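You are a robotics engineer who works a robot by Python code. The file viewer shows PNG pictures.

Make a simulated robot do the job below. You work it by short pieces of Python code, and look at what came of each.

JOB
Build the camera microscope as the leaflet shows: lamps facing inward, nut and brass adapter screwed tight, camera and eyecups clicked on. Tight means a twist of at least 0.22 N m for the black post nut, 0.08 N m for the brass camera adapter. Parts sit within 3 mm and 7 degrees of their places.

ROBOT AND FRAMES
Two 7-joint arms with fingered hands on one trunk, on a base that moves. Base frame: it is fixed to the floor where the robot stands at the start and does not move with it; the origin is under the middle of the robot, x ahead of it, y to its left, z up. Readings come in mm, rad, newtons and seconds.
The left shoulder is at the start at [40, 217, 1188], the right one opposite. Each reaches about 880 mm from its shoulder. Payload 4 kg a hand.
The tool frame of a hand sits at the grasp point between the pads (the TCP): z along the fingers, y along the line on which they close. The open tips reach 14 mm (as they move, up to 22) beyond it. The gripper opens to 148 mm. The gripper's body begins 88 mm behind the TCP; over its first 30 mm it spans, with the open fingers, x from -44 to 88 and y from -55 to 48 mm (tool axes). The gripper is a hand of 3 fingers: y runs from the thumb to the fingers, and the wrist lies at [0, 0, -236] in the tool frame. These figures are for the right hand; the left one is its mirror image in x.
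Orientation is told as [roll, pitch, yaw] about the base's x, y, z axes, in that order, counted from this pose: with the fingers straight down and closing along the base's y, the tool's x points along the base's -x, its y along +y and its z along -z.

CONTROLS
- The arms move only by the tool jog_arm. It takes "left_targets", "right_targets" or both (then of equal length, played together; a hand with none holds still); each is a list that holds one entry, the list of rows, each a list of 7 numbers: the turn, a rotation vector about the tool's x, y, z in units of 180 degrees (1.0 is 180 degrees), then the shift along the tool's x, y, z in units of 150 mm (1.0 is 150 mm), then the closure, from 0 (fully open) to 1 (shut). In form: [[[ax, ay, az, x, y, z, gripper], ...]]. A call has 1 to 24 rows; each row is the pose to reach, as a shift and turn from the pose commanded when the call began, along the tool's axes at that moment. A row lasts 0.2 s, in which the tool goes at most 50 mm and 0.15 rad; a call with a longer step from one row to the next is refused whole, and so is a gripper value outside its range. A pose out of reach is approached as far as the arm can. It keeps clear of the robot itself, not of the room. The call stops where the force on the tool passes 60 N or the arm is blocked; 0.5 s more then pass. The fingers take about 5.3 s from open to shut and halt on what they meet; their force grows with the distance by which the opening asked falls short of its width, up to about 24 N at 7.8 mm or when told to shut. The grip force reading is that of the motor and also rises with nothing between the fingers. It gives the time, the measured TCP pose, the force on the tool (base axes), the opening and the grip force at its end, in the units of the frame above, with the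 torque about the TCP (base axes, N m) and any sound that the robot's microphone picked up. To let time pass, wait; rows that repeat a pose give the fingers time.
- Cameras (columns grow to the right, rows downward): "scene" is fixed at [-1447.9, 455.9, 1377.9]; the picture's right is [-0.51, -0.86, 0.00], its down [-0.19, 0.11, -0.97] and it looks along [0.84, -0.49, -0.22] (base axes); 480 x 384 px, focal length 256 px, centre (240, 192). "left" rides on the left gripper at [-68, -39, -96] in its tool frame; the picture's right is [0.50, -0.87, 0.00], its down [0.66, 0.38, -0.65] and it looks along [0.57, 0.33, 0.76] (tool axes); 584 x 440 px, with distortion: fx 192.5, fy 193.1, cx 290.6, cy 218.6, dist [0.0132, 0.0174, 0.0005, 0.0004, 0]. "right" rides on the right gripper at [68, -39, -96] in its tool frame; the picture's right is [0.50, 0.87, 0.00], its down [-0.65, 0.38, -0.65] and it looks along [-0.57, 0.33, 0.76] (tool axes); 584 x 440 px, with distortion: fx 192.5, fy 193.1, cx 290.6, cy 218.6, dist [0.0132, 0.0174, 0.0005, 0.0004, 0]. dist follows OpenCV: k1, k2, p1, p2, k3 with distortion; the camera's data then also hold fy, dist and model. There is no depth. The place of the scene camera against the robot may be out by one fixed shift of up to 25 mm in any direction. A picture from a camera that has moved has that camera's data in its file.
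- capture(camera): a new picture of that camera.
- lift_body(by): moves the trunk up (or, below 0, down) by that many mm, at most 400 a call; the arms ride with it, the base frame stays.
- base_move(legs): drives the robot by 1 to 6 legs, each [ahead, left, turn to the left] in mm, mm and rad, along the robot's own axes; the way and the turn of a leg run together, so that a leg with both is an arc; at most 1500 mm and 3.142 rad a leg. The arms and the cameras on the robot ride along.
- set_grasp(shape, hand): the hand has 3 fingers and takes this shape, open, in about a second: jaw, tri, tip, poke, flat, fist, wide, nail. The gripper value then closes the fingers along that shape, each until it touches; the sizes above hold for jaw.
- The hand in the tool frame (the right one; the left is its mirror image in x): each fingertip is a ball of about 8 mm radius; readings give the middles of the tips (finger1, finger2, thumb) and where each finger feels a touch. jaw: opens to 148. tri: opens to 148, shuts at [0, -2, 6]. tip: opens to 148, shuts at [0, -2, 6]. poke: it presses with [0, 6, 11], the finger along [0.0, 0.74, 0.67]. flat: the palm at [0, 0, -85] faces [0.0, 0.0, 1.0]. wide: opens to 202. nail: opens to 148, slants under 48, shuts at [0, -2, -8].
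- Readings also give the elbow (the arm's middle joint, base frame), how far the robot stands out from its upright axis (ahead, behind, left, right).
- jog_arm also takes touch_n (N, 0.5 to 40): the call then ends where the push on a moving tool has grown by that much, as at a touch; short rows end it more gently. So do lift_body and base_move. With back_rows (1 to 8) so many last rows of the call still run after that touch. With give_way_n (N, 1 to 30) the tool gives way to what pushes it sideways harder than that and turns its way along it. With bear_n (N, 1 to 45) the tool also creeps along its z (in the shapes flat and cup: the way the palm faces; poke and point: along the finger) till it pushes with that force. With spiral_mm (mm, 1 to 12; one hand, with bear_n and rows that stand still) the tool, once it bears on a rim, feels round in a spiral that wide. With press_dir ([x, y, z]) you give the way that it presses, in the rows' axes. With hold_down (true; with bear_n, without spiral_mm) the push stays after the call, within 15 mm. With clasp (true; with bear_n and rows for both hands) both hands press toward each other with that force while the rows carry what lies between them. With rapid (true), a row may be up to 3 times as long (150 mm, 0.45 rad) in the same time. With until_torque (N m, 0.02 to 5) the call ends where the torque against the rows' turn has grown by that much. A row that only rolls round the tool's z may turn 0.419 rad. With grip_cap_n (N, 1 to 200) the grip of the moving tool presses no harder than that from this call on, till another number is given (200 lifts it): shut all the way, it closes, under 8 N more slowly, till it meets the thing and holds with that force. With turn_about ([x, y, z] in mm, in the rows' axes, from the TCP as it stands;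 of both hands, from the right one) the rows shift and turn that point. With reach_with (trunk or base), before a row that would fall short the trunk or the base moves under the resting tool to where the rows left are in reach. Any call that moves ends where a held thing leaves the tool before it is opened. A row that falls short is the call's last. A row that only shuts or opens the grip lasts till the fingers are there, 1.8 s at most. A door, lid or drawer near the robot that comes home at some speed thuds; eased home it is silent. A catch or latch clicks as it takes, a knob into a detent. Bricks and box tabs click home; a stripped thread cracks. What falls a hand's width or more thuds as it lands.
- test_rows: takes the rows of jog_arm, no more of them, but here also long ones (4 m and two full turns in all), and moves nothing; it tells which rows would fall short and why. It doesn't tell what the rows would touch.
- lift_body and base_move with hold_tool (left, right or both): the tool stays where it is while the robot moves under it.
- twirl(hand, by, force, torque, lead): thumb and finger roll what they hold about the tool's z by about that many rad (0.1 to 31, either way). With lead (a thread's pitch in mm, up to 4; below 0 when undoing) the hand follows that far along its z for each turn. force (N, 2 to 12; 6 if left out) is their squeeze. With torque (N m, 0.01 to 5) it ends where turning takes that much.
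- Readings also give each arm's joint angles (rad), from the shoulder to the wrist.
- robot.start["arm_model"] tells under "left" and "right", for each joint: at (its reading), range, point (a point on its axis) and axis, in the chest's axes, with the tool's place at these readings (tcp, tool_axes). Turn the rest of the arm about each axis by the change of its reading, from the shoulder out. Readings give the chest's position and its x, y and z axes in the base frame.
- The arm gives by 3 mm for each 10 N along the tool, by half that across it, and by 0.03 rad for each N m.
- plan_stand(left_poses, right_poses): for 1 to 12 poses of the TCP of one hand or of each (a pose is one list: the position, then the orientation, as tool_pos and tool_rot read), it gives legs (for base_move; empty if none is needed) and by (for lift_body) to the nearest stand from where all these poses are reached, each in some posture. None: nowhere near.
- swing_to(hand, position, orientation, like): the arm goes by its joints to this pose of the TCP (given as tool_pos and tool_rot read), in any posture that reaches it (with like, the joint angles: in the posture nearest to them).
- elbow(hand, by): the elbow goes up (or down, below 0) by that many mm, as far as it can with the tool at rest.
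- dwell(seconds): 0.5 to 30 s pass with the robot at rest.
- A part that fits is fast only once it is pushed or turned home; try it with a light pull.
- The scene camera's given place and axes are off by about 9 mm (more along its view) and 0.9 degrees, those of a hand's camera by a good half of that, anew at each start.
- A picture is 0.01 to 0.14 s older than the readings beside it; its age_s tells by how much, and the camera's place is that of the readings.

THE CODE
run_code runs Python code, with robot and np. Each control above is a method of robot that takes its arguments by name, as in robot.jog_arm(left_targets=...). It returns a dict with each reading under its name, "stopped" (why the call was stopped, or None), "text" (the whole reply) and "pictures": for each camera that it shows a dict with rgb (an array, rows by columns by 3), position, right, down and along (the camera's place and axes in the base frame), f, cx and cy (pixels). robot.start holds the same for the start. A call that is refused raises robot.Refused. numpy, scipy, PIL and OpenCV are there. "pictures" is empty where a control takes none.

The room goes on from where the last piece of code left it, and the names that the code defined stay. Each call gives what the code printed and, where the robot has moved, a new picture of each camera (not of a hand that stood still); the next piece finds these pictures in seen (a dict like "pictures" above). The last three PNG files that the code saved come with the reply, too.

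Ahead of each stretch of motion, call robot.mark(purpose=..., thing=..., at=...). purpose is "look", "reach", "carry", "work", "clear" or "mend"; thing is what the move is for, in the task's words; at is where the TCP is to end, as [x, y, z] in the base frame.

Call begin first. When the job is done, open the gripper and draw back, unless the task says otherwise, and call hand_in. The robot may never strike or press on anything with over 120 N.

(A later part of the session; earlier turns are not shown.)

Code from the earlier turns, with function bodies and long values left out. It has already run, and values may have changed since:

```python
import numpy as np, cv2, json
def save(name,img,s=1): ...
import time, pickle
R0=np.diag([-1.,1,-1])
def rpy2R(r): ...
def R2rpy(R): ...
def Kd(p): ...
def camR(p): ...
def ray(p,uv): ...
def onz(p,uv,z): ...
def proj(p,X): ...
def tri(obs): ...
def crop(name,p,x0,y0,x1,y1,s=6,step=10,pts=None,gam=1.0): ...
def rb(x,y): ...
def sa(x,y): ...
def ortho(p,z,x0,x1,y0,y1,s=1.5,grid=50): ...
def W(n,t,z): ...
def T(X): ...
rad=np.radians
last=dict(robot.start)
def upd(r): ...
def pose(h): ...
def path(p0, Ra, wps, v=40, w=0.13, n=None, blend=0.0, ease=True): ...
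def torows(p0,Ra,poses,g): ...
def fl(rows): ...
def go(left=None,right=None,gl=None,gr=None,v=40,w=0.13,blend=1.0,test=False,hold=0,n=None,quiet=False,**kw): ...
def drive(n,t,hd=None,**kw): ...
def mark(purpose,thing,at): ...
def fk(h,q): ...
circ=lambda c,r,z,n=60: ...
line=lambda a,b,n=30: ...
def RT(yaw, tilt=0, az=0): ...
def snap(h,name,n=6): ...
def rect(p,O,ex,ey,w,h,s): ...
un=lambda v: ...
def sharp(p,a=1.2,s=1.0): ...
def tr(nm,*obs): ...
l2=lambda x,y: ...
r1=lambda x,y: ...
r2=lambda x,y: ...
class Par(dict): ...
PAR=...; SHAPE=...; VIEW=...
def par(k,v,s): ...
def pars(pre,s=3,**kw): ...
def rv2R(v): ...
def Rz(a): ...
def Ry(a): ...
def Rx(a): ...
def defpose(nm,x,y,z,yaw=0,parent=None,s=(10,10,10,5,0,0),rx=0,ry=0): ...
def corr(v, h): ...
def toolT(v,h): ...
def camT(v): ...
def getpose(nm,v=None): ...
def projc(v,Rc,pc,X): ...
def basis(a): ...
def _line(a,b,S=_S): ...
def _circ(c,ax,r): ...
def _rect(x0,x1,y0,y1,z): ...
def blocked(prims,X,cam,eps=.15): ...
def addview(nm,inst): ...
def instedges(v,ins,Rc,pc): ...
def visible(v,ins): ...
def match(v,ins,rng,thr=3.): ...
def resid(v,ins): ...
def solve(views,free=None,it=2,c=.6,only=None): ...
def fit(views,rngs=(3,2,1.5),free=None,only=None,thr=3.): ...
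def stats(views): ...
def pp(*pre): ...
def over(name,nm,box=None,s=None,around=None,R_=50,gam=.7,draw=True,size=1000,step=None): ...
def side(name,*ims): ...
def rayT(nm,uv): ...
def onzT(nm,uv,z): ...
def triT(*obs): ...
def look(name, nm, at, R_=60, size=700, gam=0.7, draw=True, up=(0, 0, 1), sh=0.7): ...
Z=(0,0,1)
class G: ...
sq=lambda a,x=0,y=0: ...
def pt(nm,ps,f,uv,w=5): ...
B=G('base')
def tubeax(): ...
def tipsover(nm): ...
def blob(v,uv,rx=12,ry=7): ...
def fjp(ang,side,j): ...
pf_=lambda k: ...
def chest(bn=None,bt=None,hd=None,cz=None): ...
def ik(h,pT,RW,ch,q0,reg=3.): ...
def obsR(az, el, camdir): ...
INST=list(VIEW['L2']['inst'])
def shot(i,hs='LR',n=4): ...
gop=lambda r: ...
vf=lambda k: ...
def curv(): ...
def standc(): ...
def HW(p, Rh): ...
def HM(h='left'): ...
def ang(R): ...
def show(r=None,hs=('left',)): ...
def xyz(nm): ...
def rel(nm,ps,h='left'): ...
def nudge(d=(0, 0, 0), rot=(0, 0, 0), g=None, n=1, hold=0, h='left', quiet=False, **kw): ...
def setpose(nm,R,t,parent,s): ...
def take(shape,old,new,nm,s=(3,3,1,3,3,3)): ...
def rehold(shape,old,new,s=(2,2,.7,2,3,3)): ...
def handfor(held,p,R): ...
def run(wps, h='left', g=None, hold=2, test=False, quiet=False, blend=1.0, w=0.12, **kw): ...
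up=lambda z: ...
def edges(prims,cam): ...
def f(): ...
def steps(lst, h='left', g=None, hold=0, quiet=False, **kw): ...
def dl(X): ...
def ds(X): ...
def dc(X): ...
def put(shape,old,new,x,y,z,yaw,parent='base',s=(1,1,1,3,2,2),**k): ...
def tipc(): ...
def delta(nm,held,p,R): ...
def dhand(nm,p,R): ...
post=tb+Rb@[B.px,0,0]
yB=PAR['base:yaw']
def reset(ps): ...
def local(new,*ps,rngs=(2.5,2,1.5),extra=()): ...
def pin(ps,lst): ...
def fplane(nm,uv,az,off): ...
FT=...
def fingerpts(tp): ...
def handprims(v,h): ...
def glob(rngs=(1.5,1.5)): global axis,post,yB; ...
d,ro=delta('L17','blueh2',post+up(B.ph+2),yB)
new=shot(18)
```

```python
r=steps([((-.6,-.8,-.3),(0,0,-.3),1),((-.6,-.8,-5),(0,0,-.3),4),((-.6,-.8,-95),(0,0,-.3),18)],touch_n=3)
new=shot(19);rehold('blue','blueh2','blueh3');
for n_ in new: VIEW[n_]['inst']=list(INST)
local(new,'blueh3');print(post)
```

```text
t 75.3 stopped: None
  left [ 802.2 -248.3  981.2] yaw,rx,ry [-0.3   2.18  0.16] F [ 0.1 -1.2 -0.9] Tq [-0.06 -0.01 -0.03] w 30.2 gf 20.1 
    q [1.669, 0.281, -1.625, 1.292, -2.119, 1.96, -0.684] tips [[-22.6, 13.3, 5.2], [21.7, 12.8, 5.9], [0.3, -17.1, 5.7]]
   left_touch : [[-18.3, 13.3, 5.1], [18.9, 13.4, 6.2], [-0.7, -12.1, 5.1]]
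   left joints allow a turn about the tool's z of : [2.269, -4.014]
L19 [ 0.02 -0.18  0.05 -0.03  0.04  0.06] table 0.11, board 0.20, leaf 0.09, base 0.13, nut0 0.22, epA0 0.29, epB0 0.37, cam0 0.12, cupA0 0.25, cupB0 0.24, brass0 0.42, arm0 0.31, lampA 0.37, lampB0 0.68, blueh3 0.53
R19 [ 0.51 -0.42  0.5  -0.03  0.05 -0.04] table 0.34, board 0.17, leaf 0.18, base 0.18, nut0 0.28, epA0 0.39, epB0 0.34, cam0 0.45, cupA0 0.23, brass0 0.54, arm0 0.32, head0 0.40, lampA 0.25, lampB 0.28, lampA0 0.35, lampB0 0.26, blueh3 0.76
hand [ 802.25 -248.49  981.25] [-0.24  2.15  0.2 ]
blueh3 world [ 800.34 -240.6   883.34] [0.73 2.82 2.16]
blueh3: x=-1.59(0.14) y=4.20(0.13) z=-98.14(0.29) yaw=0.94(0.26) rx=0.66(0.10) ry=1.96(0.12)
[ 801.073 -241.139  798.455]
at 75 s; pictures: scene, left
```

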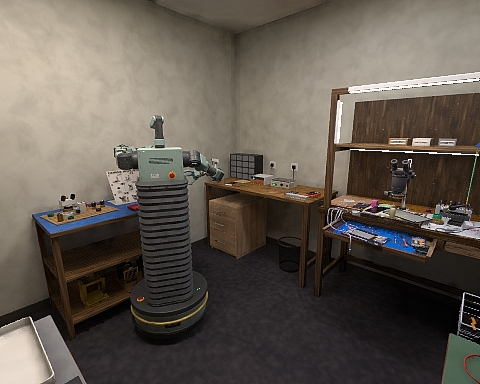

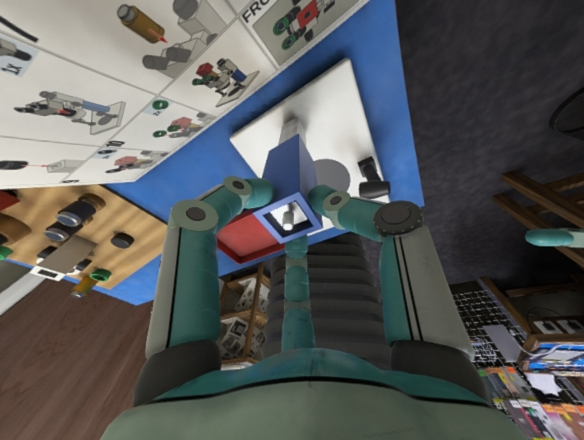

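```python
VIEW['L19']['skip']=VIEW['R19']['skip']=['blueh3'];VIEW['L19']['M']={};VIEW['R19']['M']={}
r=steps([((-1,2.2,-15),(0,0,0),3),((-1,2.2,-75),(0,0,0),12),((-1,2.2,-85),(0,0,0),7)],touch_n=3)
rehold('blue','blueh2','blueh4');new=shot(20);local(new,'blueh4');print(post)
look('a.png','R20',post+up(110),130,size=1000)
```

```text
t 76.8 stopped: stopped in row 5 (left hand): the force on the tool changed by as much as was asked; the commanded pose now lies on the row's line, as far along as the tool got
  left [ 801.2 -245.9  966.9] yaw,rx,ry [-0.47  2.23  0.04] F [ 1.4 -4.4 -2.5] Tq [-0.09 -0.01 -0.02] w 30.3 gf 20.0 
    q [1.644, 0.29, -1.628, 1.309, -2.128, 1.934, -0.663] tips [[-22.9, 13.3, 5.5], [21.7, 12.8, 5.9], [0.3, -17.1, 5.7]]
   left_touch : [[-18.1, 12.8, 6.0], [18.3, 12.9, 6.6], [0.2, -11.9, 5.4]]
   left joints allow a turn about the tool's z of : [2.269, -4.014]
   stopped in row 5 (left hand) : the force on the tool changed by as much as was asked; the commanded pose now lies on the row's line, as far along as the tool got
Traceback (most recent call last):
  File "code53", line 4, in <module>
    rehold('blue','blueh2','blueh4');new=shot(20);local(new,'blueh4');print(post)
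    ~~~~~~^^^^^^^^^^^^^^^^^^^^^^^^^^
  File "code29", line 7, in rehold
    R,t=getpose(old);setpose(new,R,t,'left',s);INST[INST.index((shape,old))]=(shape,new)
                                                    ~~~~~~~~~~^^^^^^^^^^^^^
ValueError: ('blue', 'blueh2') is not in list
at 77 s; pictures: scene, left
```

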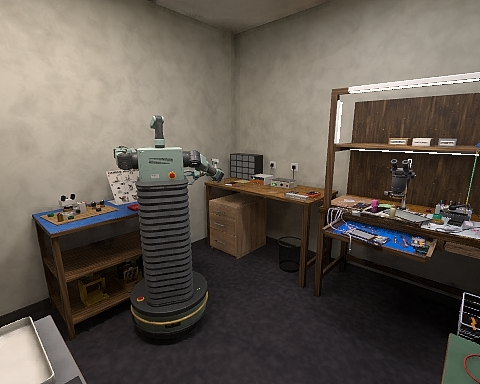

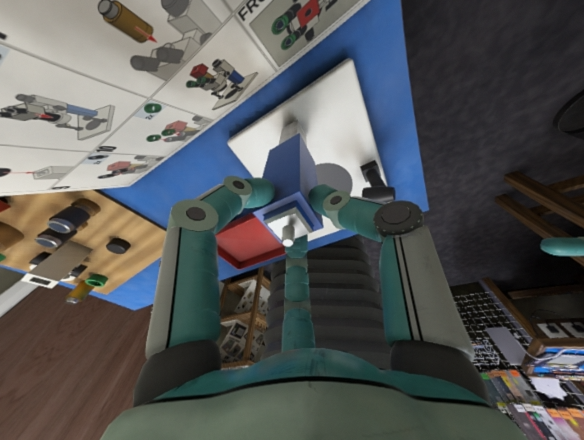

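```python
INST[INST.index(('blue','blueh3'))]=('blue','blueh4')
new=shot(20);local(new,'blueh4');print(post)
side('a.png',over(None,'L20',(220,50,390,260),5),look(None,'R20',post+up(110),130,size=900))
for n_ in('L18','L19','L20'): print(VIEW[n_]['last']['robot x, y, heading'],VIEW[n_]['last']['chest position'])
```

```text
L20 [-0.52  0.14  1.04 -0.01  0.06 -0.01] table 0.09, board 0.20, leaf 0.11, base 0.23, nut0 0.20, epA0 0.30, epB0 0.41, cam0 0.05, cupA0 0.27, cupB0 0.40, brass0 0.52, arm0 0.26, lampA 0.39, blueh4 0.20
R20 [ 0.47 -0.28  0.43 -0.04  0.03 -0.06] table 0.35, board 0.18, leaf 0.17, base 0.19, nut0 0.27, epA0 0.42, epB0 0.38, cam0 0.37, cupA0 0.23, brass0 0.54, arm0 0.33, head0 0.41, lampA 0.25, lampB 0.31, lampA0 0.34, lampB0 0.22, blueh4 0.16
hand [ 800.7  -245.75  967.94] [-0.48  2.22  0.1 ]
blueh4 world [ 800.73 -240.77  869.31] [-1.48 -0.08 -0.16]
blueh4: x=0.18(0.12) y=1.15(0.11) z=-98.75(0.19) yaw=-0.99(0.17) rx=-2.30(0.08) ry=-0.28(0.09)
[ 801.073 -241.139  798.455]
[261.2, 56.7, -0.218] [268.3, 53.8, 1183.6]
[261.2, 56.8, -0.218] [268.4, 53.7, 1183.6]
[261.3, 56.7, -0.218] [267.5, 51.9, 1184.1]
at 77 s; pictures: a.png
```

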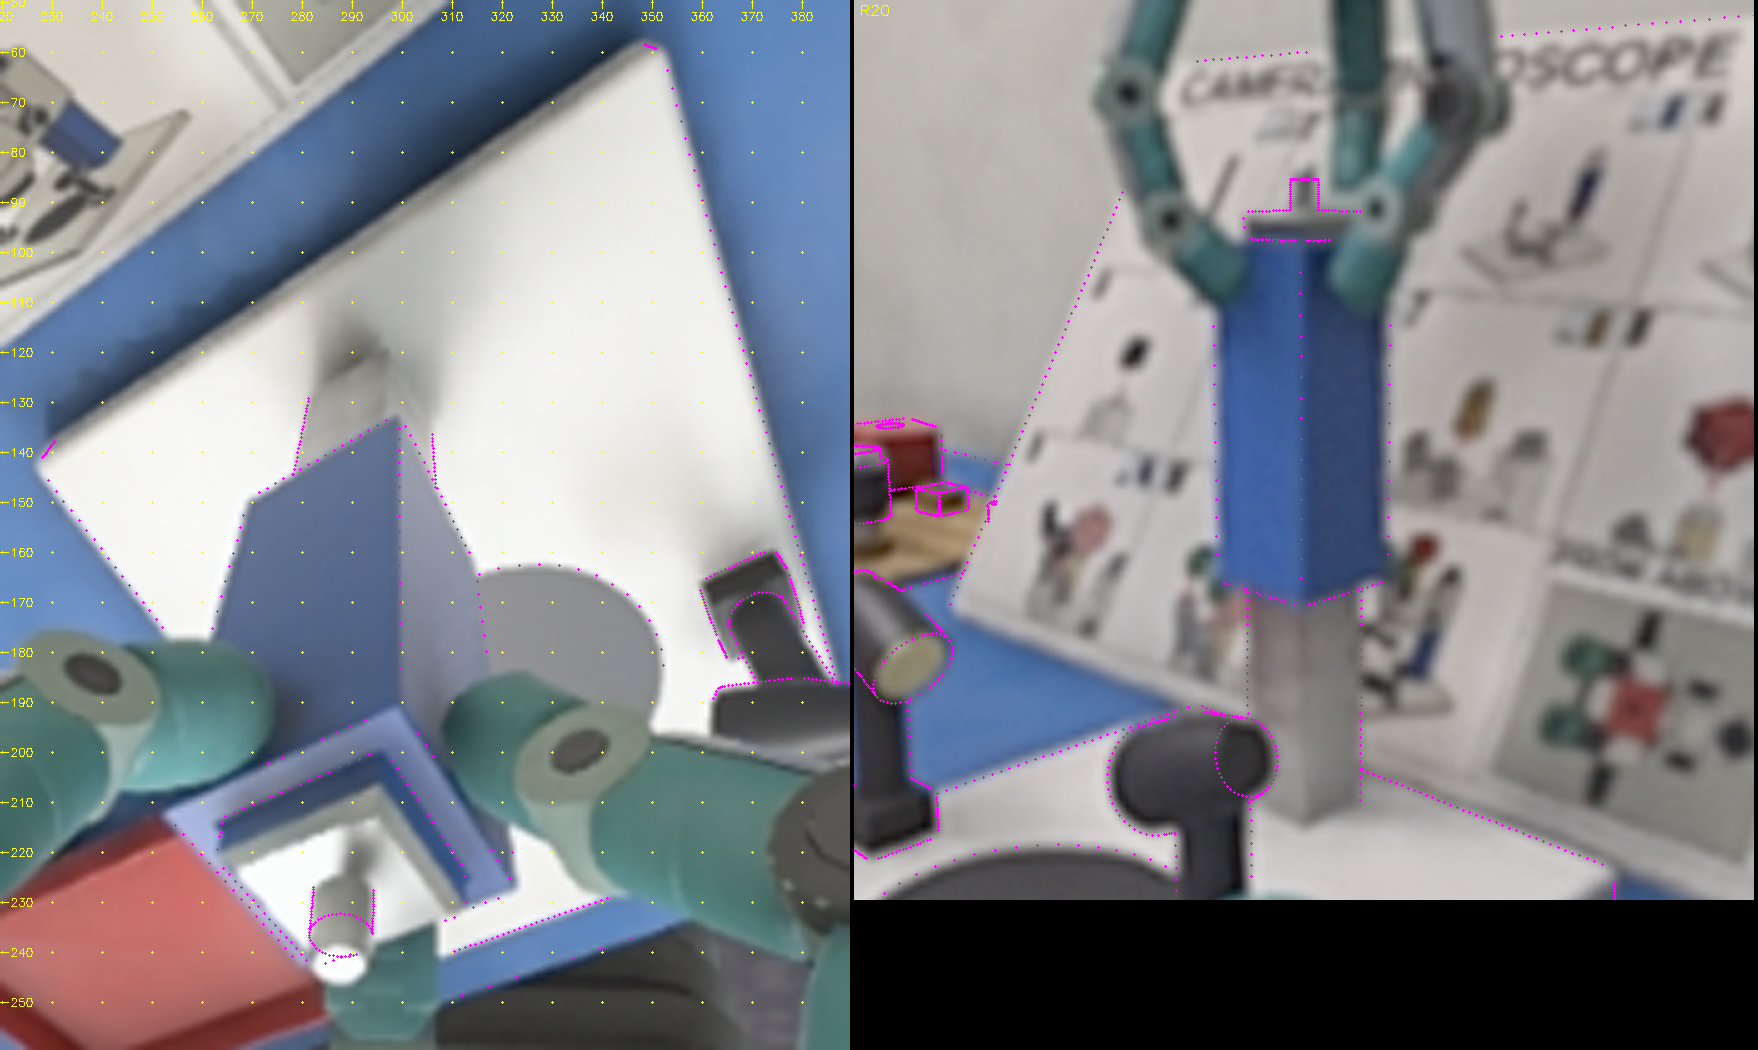

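```python
r=steps([((.5,-1.6,-8),(0,0,.3),2),((.5,-1.6,-55),(0,0,.3),10),((.5,-1.6,-62),(0,0,.3),3)],touch_n=6)
rehold('blue','blueh4','blueh5');new=shot(21);local(new,'blueh5');print(post)
side('a.png',look(None,'R21',post+up(110),130,size=900),look(None,'R21',post+up(190),40,size=700,draw=False))
```

```text
t 80.3 stopped: None
  left [ 800.7 -247.2  906.8] yaw,rx,ry [0.1  2.41 0.29] F [ 1.9 -0.6  0. ] Tq [-0.06 -0.03 -0.05] w 30.3 gf 20.2 
    q [1.539, 0.278, -1.646, 1.283, -2.159, 1.84, -0.62] tips [[-22.4, 12.9, 5.2], [21.7, 12.8, 5.9], [0.3, -17.1, 5.7]]
   left_touch : [[-17.8, 13.2, 6.2], [18.2, 13.2, 6.0], [-0.3, -11.6, 4.9]]
   left joints allow a turn about the tool's z of : [2.443, -4.014]
L21 [-0.62 -0.54 -0.7  -0.04 -0.01  0.1 ] table 0.17, board 0.26, leaf 0.12, base 0.16, nut0 0.32, epA0 0.34, epB0 0.67, cupA0 0.32, brass0 0.49, arm0 0.42, lampA 0.31, blueh5 0.22
R21 [ 0.5  -0.4   0.49 -0.04  0.04 -0.05] table 0.33, board 0.17, leaf 0.16, base 0.16, nut0 0.30, epA0 0.40, epB0 0.39, cam0 0.39, cupA0 0.22, brass0 0.50, arm0 0.33, head0 0.38, lampA 0.20, lampB 0.33, lampA0 0.38, lampB0 0.27, blueh5 0.30
hand [ 800.09 -247.73  906.1 ] [0.19 2.37 0.28]
blueh5 world [ 800.63 -240.79  808.68] [-1.22  0.08 -0.08]
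blueh5: x=1.03(0.13) y=2.90(0.13) z=-97.63(0.25) yaw=-1.41(0.18) rx=-2.29(0.10) ry=-0.36(0.12)
[ 801.073 -241.139  798.455]
at 80 s; pictures: scene, left, a.png
```

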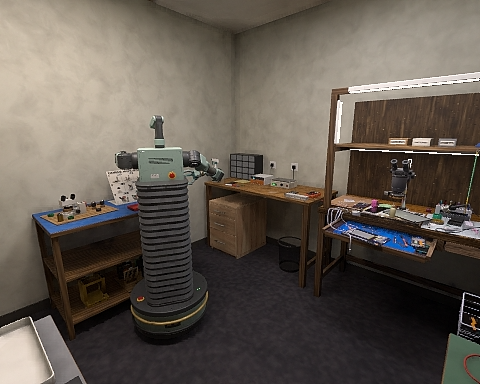

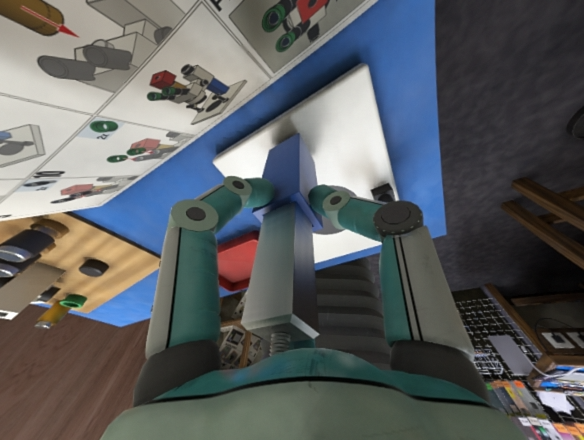

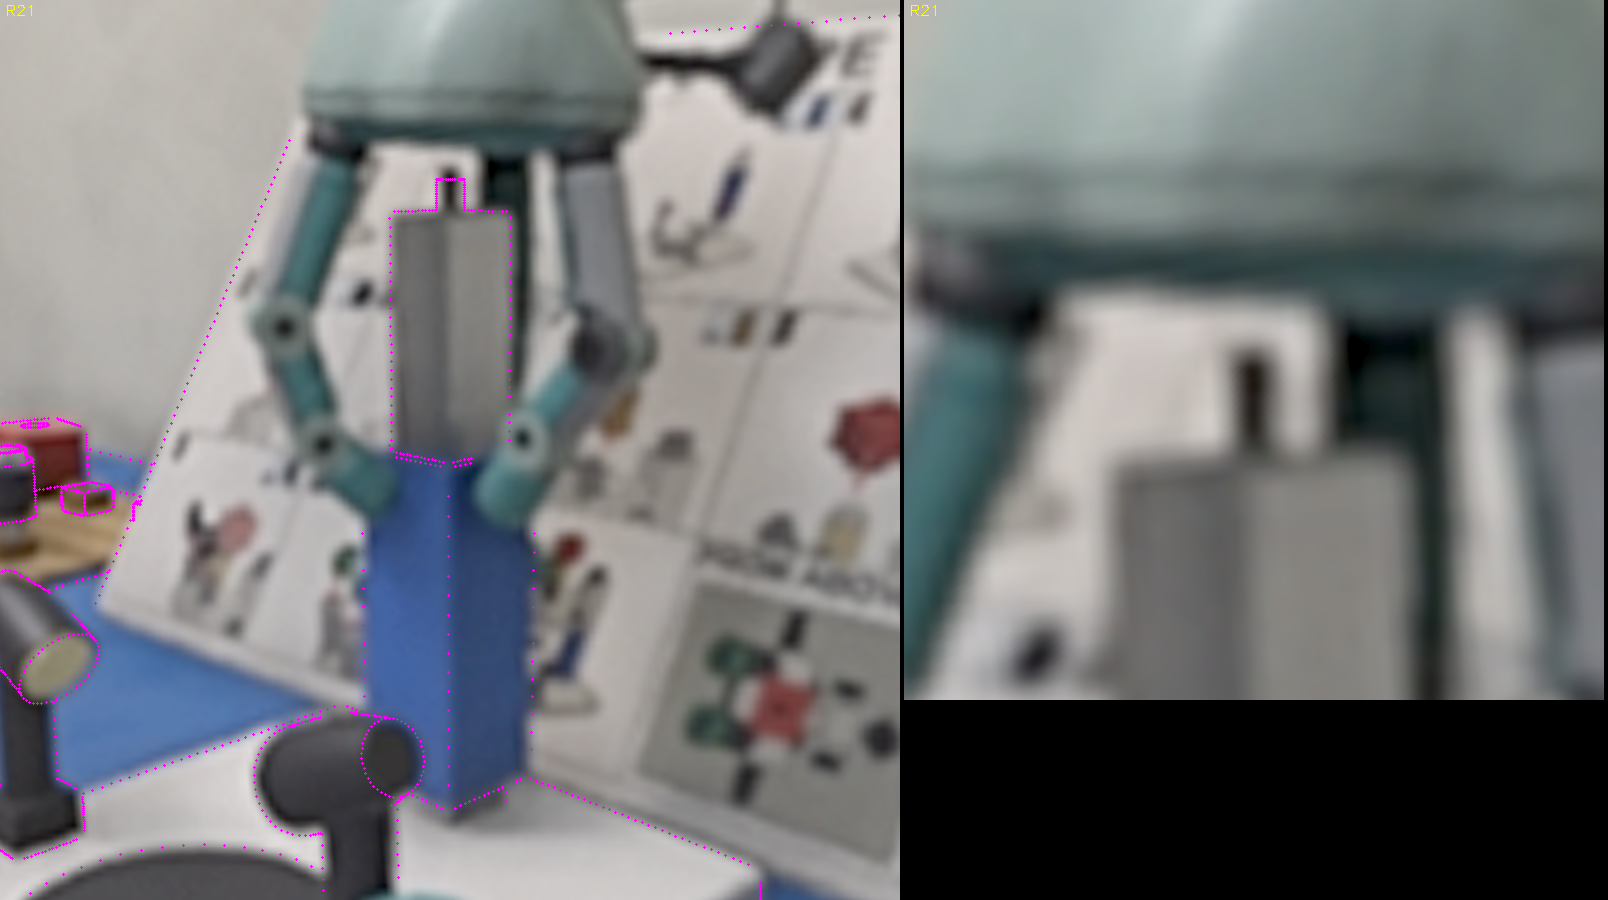

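```python
r=steps([((.4,0,-4),(0,0,0),3)],touch_n=2.5)
mark('clear','blue sleeve',pose('left')[0]+up(125))
r=nudge(g=gop(45),hold=1,quiet=True);print(last['left_grip_width'])
put('blue','blueh5','blue',B.px,0,0,0,s=(1,1,3,2,.5,.5))
new=shot(22);local(new,'blue')
side('a.png',look(None,'L15',(812,375,810),95,size=900,up=(1,0,0)),look(None,'R22',post+up(60),80,size=800))
```

```text
t 81.3 stopped: None
  left [ 802.  -246.5  902. ] yaw,rx,ry [0.04 2.41 0.29] F [ 0.9 -1.3  0. ] Tq [-0.08 -0.04 -0.02] w 30.3 gf 20.4 
    q [1.532, 0.278, -1.648, 1.281, -2.161, 1.834, -0.618] tips [[-22.4, 12.9, 5.2], [21.7, 12.8, 5.9], [0.3, -17.1, 5.7]]
   left_touch : [[-17.6, 13.3, 6.1], [18.5, 12.7, 5.8], [0.1, -11.8, 4.4]]
   left joints allow a turn about the tool's z of : [2.443, -4.014]
72.3
L22 [-1.09 -0.52 -0.03  0.1  -0.    0.04] table 0.15, board 0.25, leaf 0.11, base 0.14, nut0 0.32, epA0 0.35, epB0 0.76, cupA0 0.31, brass0 0.43, arm0 0.40, lampA 0.37, blue 0.27
R22 [ 0.57 -0.43  0.55 -0.04  0.04 -0.04] table 0.31, board 0.18, leaf 0.14, base 0.17, nut0 0.28, epA0 0.40, epB0 0.30, cam0 0.48, cupA0 0.22, brass0 0.52, arm0 0.34, head0 0.39, lampA 0.14, lampB 0.27, lampA0 0.33, lampB0 0.24, blue 0.25
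hand [ 800.83 -246.52  901.67] [0.02 2.62 0.28]
blue world [ 801.24 -240.64  798.87] [-1.24  0.23  0.06]
blue: x=99.85(0.17) y=0.50(0.13) z=0.41(0.26) yaw=-0.43(0.17) rx=0.23(0.09) ry=0.06(0.13)
at 83 s; pictures: scene, left, a.png
```

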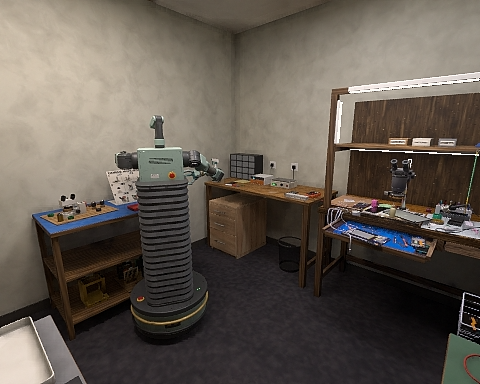

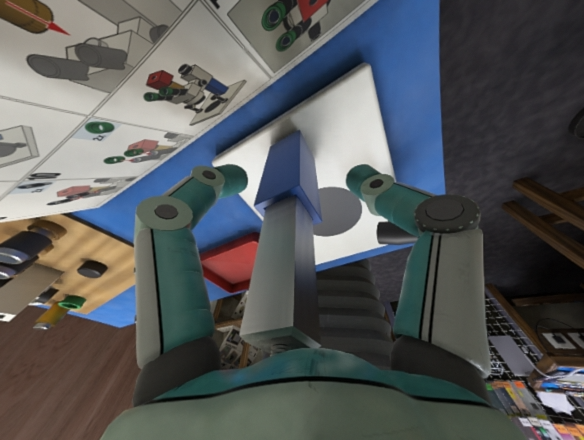

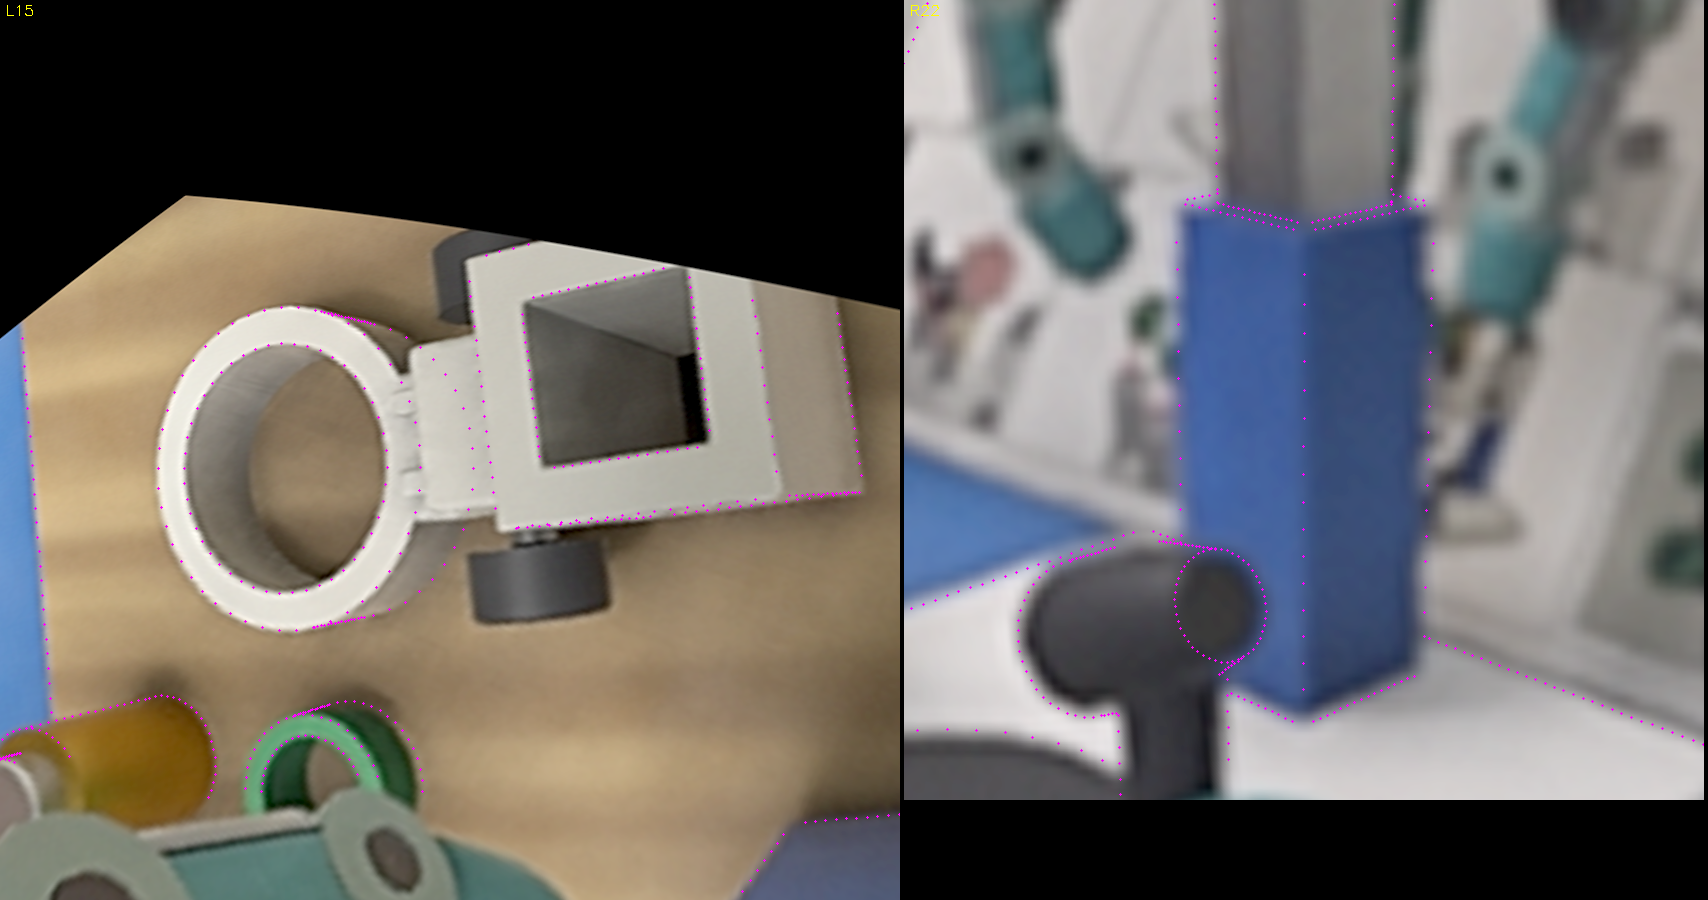

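```python
pars('arm',4,bx=-50,bw=17.5,bz=40,kx=-37,kz=20,kr=13,k0=26,k1=40);par('base.st',190,2);pars('base',1,sr=3.9,st0=187,sr2=2.8)
def f():
    g=G('arm');return [('box',-g.a,g.a,-g.b,g.b,0,g.h),('rect',*sq(g.hole),g.h),('cyl',(g.rx,0,0),Z,g.ro,g.rz0,g.rz),('circ',(g.rx,0,g.rz),Z,g.ri),('obox',g.bx,-g.a+1,-g.bw,g.bw,-1,g.bz),('obox',-68,-g.a,-g.bw,g.bw,-1,30),('cyl',(g.kx,0,g.kz),(0,1,0),g.kr,g.k0,g.k1),('cyl',(g.kx,0,g.kz),(0,-1,0),g.kr,g.k0,g.k1)]
SHAPE['arm']=f
def f():
    g=G('base');return [('rbox',g.x0,g.x1,-g.hw,g.hw,-21.5,0,g.ro,1),('circ',(0,0,.3),Z,g.rd),('rbox',*sq(g.sa,0,g.sy),-.3,g.sh,g.sro),('rbox',*sq(g.sa,0,-g.sy),-.3,g.sh,g.sro),('rect',*sq(g.hole,0,g.sy),g.sh),('rect',*sq(g.hole,0,-g.sy),g.sh),('rbox',*sq(g.pa,g.px),0,g.ph,g.pro,1),('cyls',(g.px,0,0),Z,g.sr,g.ph,g.st0),('circ',(g.px,0,g.st),Z,g.sr2)]
SHAPE['base']=f
for v in VIEW.values(): v['M']={k:m for k,m in v['M'].items() if k[0] not in('arm','base')}
fit(['L15','L16','L1','L2','L3','L5','L17','R1'],(4,3,2,1.5),free=lambda k:k.startswith('arm.k'),only=['arm0']);pp('arm.')
p,R=HM();a=xyz('arm0');ya=PAR['arm0:yaw']+90;print(a,ya)
wp=[(post+up(150),0,20),(post+up(228),0,30),((795,-100,1035),2,45,gop(43)),((815,270,945),ya,45),(a+up(106),ya,25)]
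if run(wp,test=True):
    mark('reach','ring arm',HW(a+up(71),ya)[0]);r=run(wp,hold=3)
    new=shot(23);local(new,'arm0');print(rel(new[0],'arm0')[1])
    over('a.png','L23',(120,60,440,330),4)
```

```text
arm. a=20.77(0.03) b=20.68(0.04) h=79.99(0.08) hole=12.67(0.02) rx=-99.98(0.09) ro=36.79(0.03) ri=28.44(0.03) rz=25.09(0.08) rz0=-0.04(0.12) bx=-50.00(0.00) bw=17.50(0.00) bz=40.00(0.00) kx=-38.34(0.24) kz=20.32(0.34) kr=11.12(0.15) k0=24.09(0.07) k1=38.66(0.08)
[821.257 319.024 786.395] 7.309020198161875
23 rows: every row is in reach
t 88.5 stopped: None
  left [819.2 318.3 890.7] yaw,rx,ry [ 7.55 -0.16 -0.08] F [0.8 0.8 0.5] Tq [-0.   -0.04  0.  ] w 69.4 gf 0.1 
    q [1.599, 1.691, -1.773, 1.826, -2.124, 1.672, -1.281] tips [[-36.4, 20.7, 5.9], [37.0, 20.8, 6.2], [-0.8, -42.9, 6.0]]
   left_mean force : [-0.17, 0.02, -0.14]
   right_mean force : [0.04, -0.18, 0.05]
   left joints allow a turn about the tool's z of : [1.745, -4.363]
L23 [ 0.81 -0.25  0.27 -0.01 -0.01  0.01] table 0.12, board 0.18, nut0 0.17, epA0 0.09, epB0 0.28, cupA0 0.26, cupB0 0.51, brass0 0.15, head0 0.20, arm0 0.18
R23 [ 0.49 -0.62  0.   -0.01  0.05  0.05] table 0.24, board 0.15, leaf 0.13, base 0.16, nut0 0.29, epA0 0.37, epB0 0.30, cam0 0.52, cupA0 0.26, brass0 0.47, blue 0.27, head0 0.40, lampA 0.13, lampB 0.30, lampA0 0.36, lampB0 0.26, arm0 0.46
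hand [820.05 318.09 890.97] [ 7.56 -0.17 -0.09]
arm0 world [821.2  319.12 786.39] [-82.73   0.     0.  ]
arm0: x=821.20(0.05) y=319.12(0.05) yaw=-82.73(0.07)
[   1.147    1.214 -104.578]
at 89 s; pictures: scene, left, a.png
```

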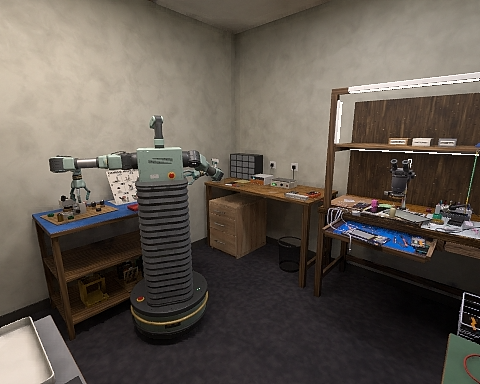

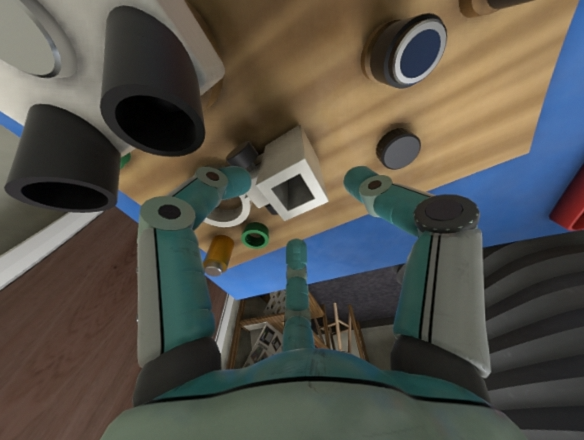

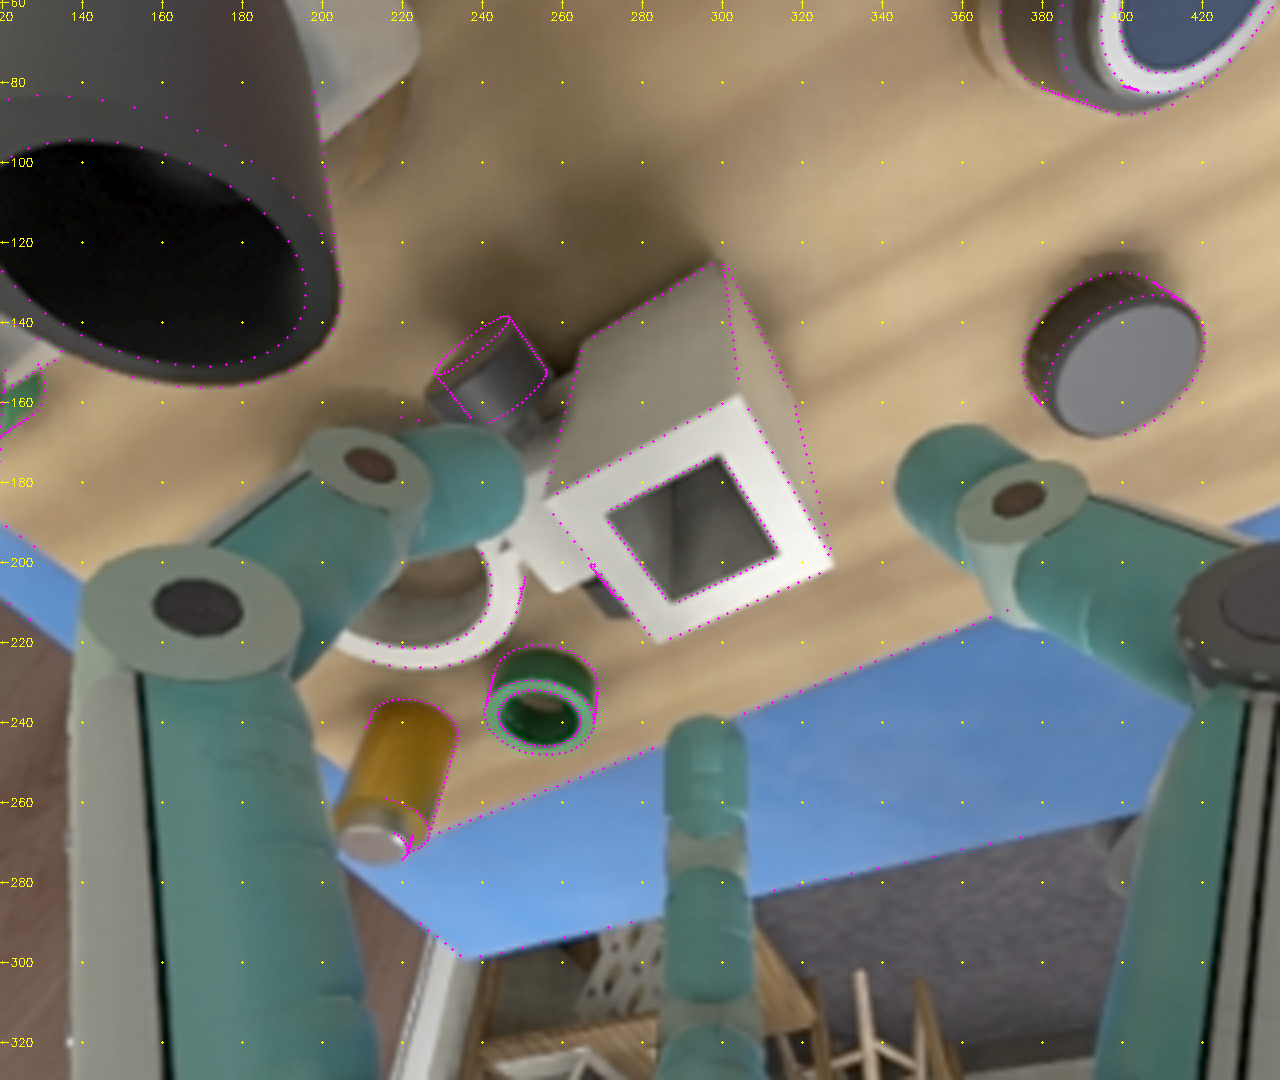

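```python
d,ro=dhand('L23',a+Rz(rad(ya))@[0,-3,70],ya);print(d,ro);d[0]-=.5
r=steps([(d,ro,4)],hold=1,g=gop(41),quiet=True)
r=nudge(g=1,hold=2,grip_cap_n=24)
defpose('armh',0,4,-70,-90,'left',(3,3,3,3,3,3));INST[INST.index(('arm','arm0'))]=('arm','armh')
def search(nm,ps,grid):
    # try several starts for a held part; keep the one whose outline matches best
    v=VIEW[nm];ins=[i for i in v['inst'] if i[1]==ps][0];x0={k:PAR[k] for k in PAR if k.startswith(ps+':')};res=[]
    for dd in grid:
        PAR.update(x0)
        for k,e in dd.items(): PAR[ps+':'+k]=x0[ps+':'+k]+e
        fit([nm],(4,3,2,1.5),free=lambda k:k.startswith(ps+':'),only=[ps])
        if ins not in v['M']: continue
        r,w=resid(v,ins);res.append((np.sum(w*w*np.exp(-(r/.5)**2)),{k:PAR[k] for k in x0}))
    res.sort(key=lambda x:-x[0]);PAR.update(res[0][1]);print('scores',[round(x[0]) for x in res])
GR=[dict(x=x,y=y,z=z) for x in(-2.5,0,2.5) for y in(-2.5,0,2.5) for z in(-1.5,1.5)]
new=shot(24,'L');search('L24','armh',GR);local(new,'armh')
over('a.png','L24',(200,100,400,290),5)
```

```text
[  1.589  -2.042 -34.58 ] [ 0.175  0.093 -0.256]
t 92.4 stopped: None
  left [819.3 316.3 855.2] yaw,rx,ry [ 7.55 -0.11 -0.07] F [-1.  -0.9 -0.3] Tq [0.02 0.03 0.01] w 38.1 gf 16.9 
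    q [1.543, 1.662, -1.845, 1.801, -2.08, 1.51, -1.204] tips [[-27.8, 12.2, 6.3], [24.3, 10.3, 4.8], [0.1, -19.4, 4.0]]
   left_mean force : [-0.27, -0.24, -0.12]
   left_touch : [[-22.9, 12.4, 6.0], [18.4, 11.4, 5.4], [-0.5, -14.0, 3.6]]
   right_mean force : [-0.18, 0.02, -0.05]
   left joints allow a turn about the tool's z of : [1.745, -4.189]
scores [810, 810, 809, 808, 808, 805, 793, 786, 637, 392, 372, 364, 344, 331, 298, 257, 242, 168]
L24 [-0.86  0.79 -0.44 -0.02 -0.01  0.07] table 0.14, board 0.16, nut0 0.15, epB0 0.33, cupA0 0.31, head0 0.15, armh 0.16
hand [818.47 317.1  854.76] [ 7.62 -0.13 -0.08]
armh world [821.41 323.05 786.61] [-82.45  -0.09  -0.02]
armh: x=3.62(0.11) y=5.67(0.12) z=-68.14(0.14) yaw=-90.07(0.08) rx=0.05(0.08) ry=0.05(0.07)
at 92 s; pictures: scene, left, a.png
```

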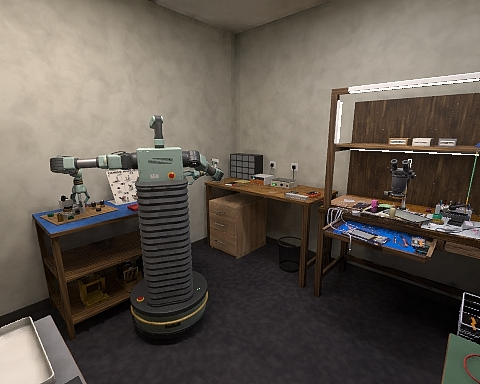

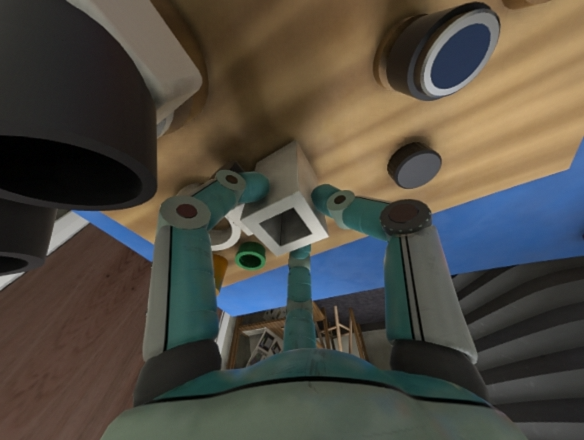

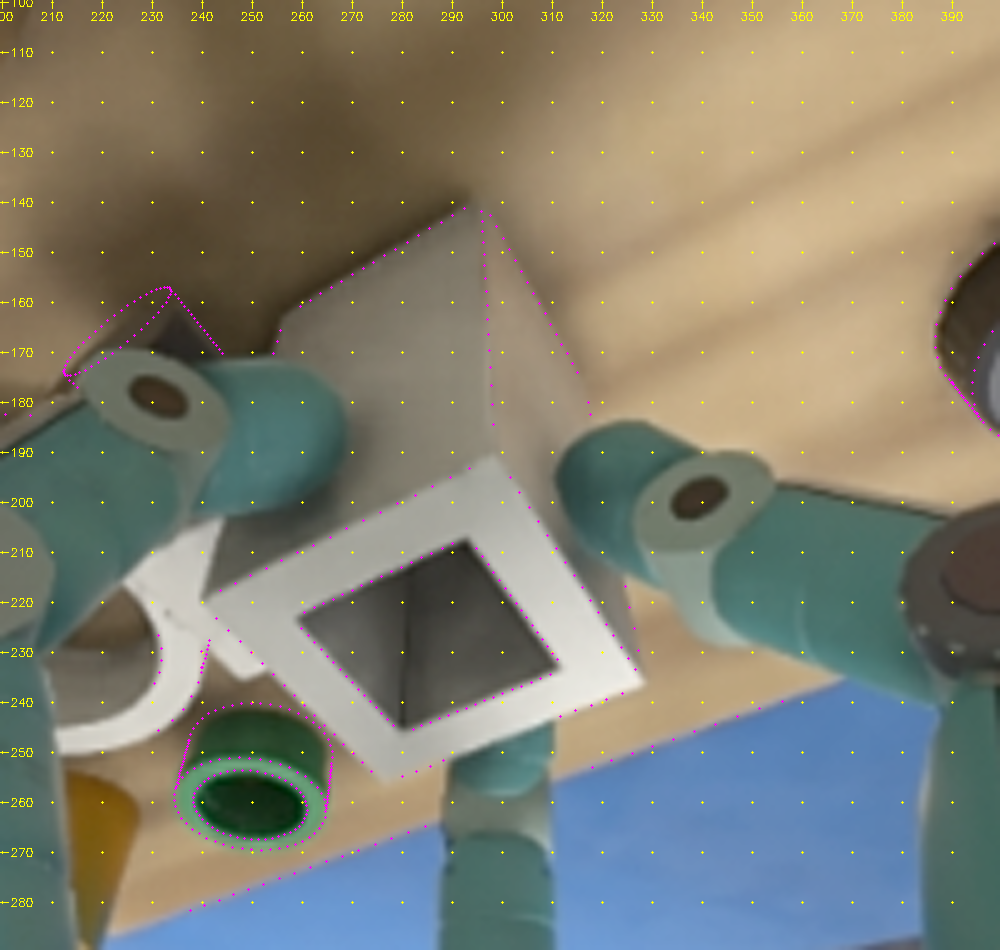

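```python
p,R=HM();p1,R1_=handfor('armh',post+up(B.ph+18),yB)
wp=[(p+up(25),R,10),(p+[-12,-15,100],10,35),((790,60,1045),50,42),(p1+[-3,70,22],R1_,42),(p1+up(16),R1_,28),(p1,R1_,8)]
if run(wp,test=True):
    mark('carry','ring arm',HW(p1-up(96),R1_)[0]);r=run(wp,hold=3)
    rehold('arm','armh','armh2');new=shot(25);search('L25','armh2',GR);local(new,'armh2');print(post,p1)
    side('a.png',over(None,'L25',(190,70,360,270),5),look(None,'R25',post+[-50,0,210],110,size=950))
```

```text
25 rows: every row is in reach
t 99.4 stopped: None
  left [ 803.6 -247.2 1063.3] yaw,rx,ry [89.03  0.    0.  ] F [ 0.2  0.4 -3.4] Tq [ 0.   -0.13  0.  ] w 36.0 gf 23.6 
    q [1.728, 0.284, -1.447, 1.257, -2.271, 2.217, 0.712] tips [[-28.0, 14.5, 5.2], [23.0, 13.3, 5.4], [0.4, -16.6, 4.1]]
   left_mean force : [0.23, 0.18, -4.06]
   left_touch : [[-23.0, 15.4, 4.5], [19.1, 12.8, 4.5], [-0.3, -11.4, 4.0]]
   right_mean force : [0.04, 0.02, -0.01]
   left joints allow a turn about the tool's z of : [3.84, -2.618]
scores [342, 338, 332, 324, 316, 310, 299, 294, 292, 283, 262, 251, 251, 227, 221, 220, 218, 177]
L25 [-0.41 -0.2  -0.13 -0.05 -0.02  0.01] table 0.17, leaf 0.11, base 0.12, blue 0.27, lampB 0.34, armh2 0.54
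R25 [ 1.37 -0.11  0.18  0.01  0.05  0.05] table 0.38, board 0.19, leaf 0.18, base 0.16, nut0 0.27, epA0 0.41, epB0 0.35, cam0 0.48, cupA0 0.23, cupB0 0.38, brass0 0.47, blue 0.27, head0 0.40, lampA 0.19, lampB 0.31, lampA0 0.39, lampB0 0.27, armh2 0.76
hand [ 803.24 -247.38 1063.17] [89.04 -0.05 -0.02]
armh2 world [ 802.55 -244.02  994.06] [-1.01  0.5  -2.64]
armh2: x=3.42(0.13) y=0.77(0.10) z=-69.11(0.20) yaw=-90.05(0.12) rx=-2.61(0.08) ry=-0.59(0.10)
[ 801.073 -241.139  798.455] [ 806.637 -244.895 1062.648]
at 99 s; pictures: scene, left, a.png
```

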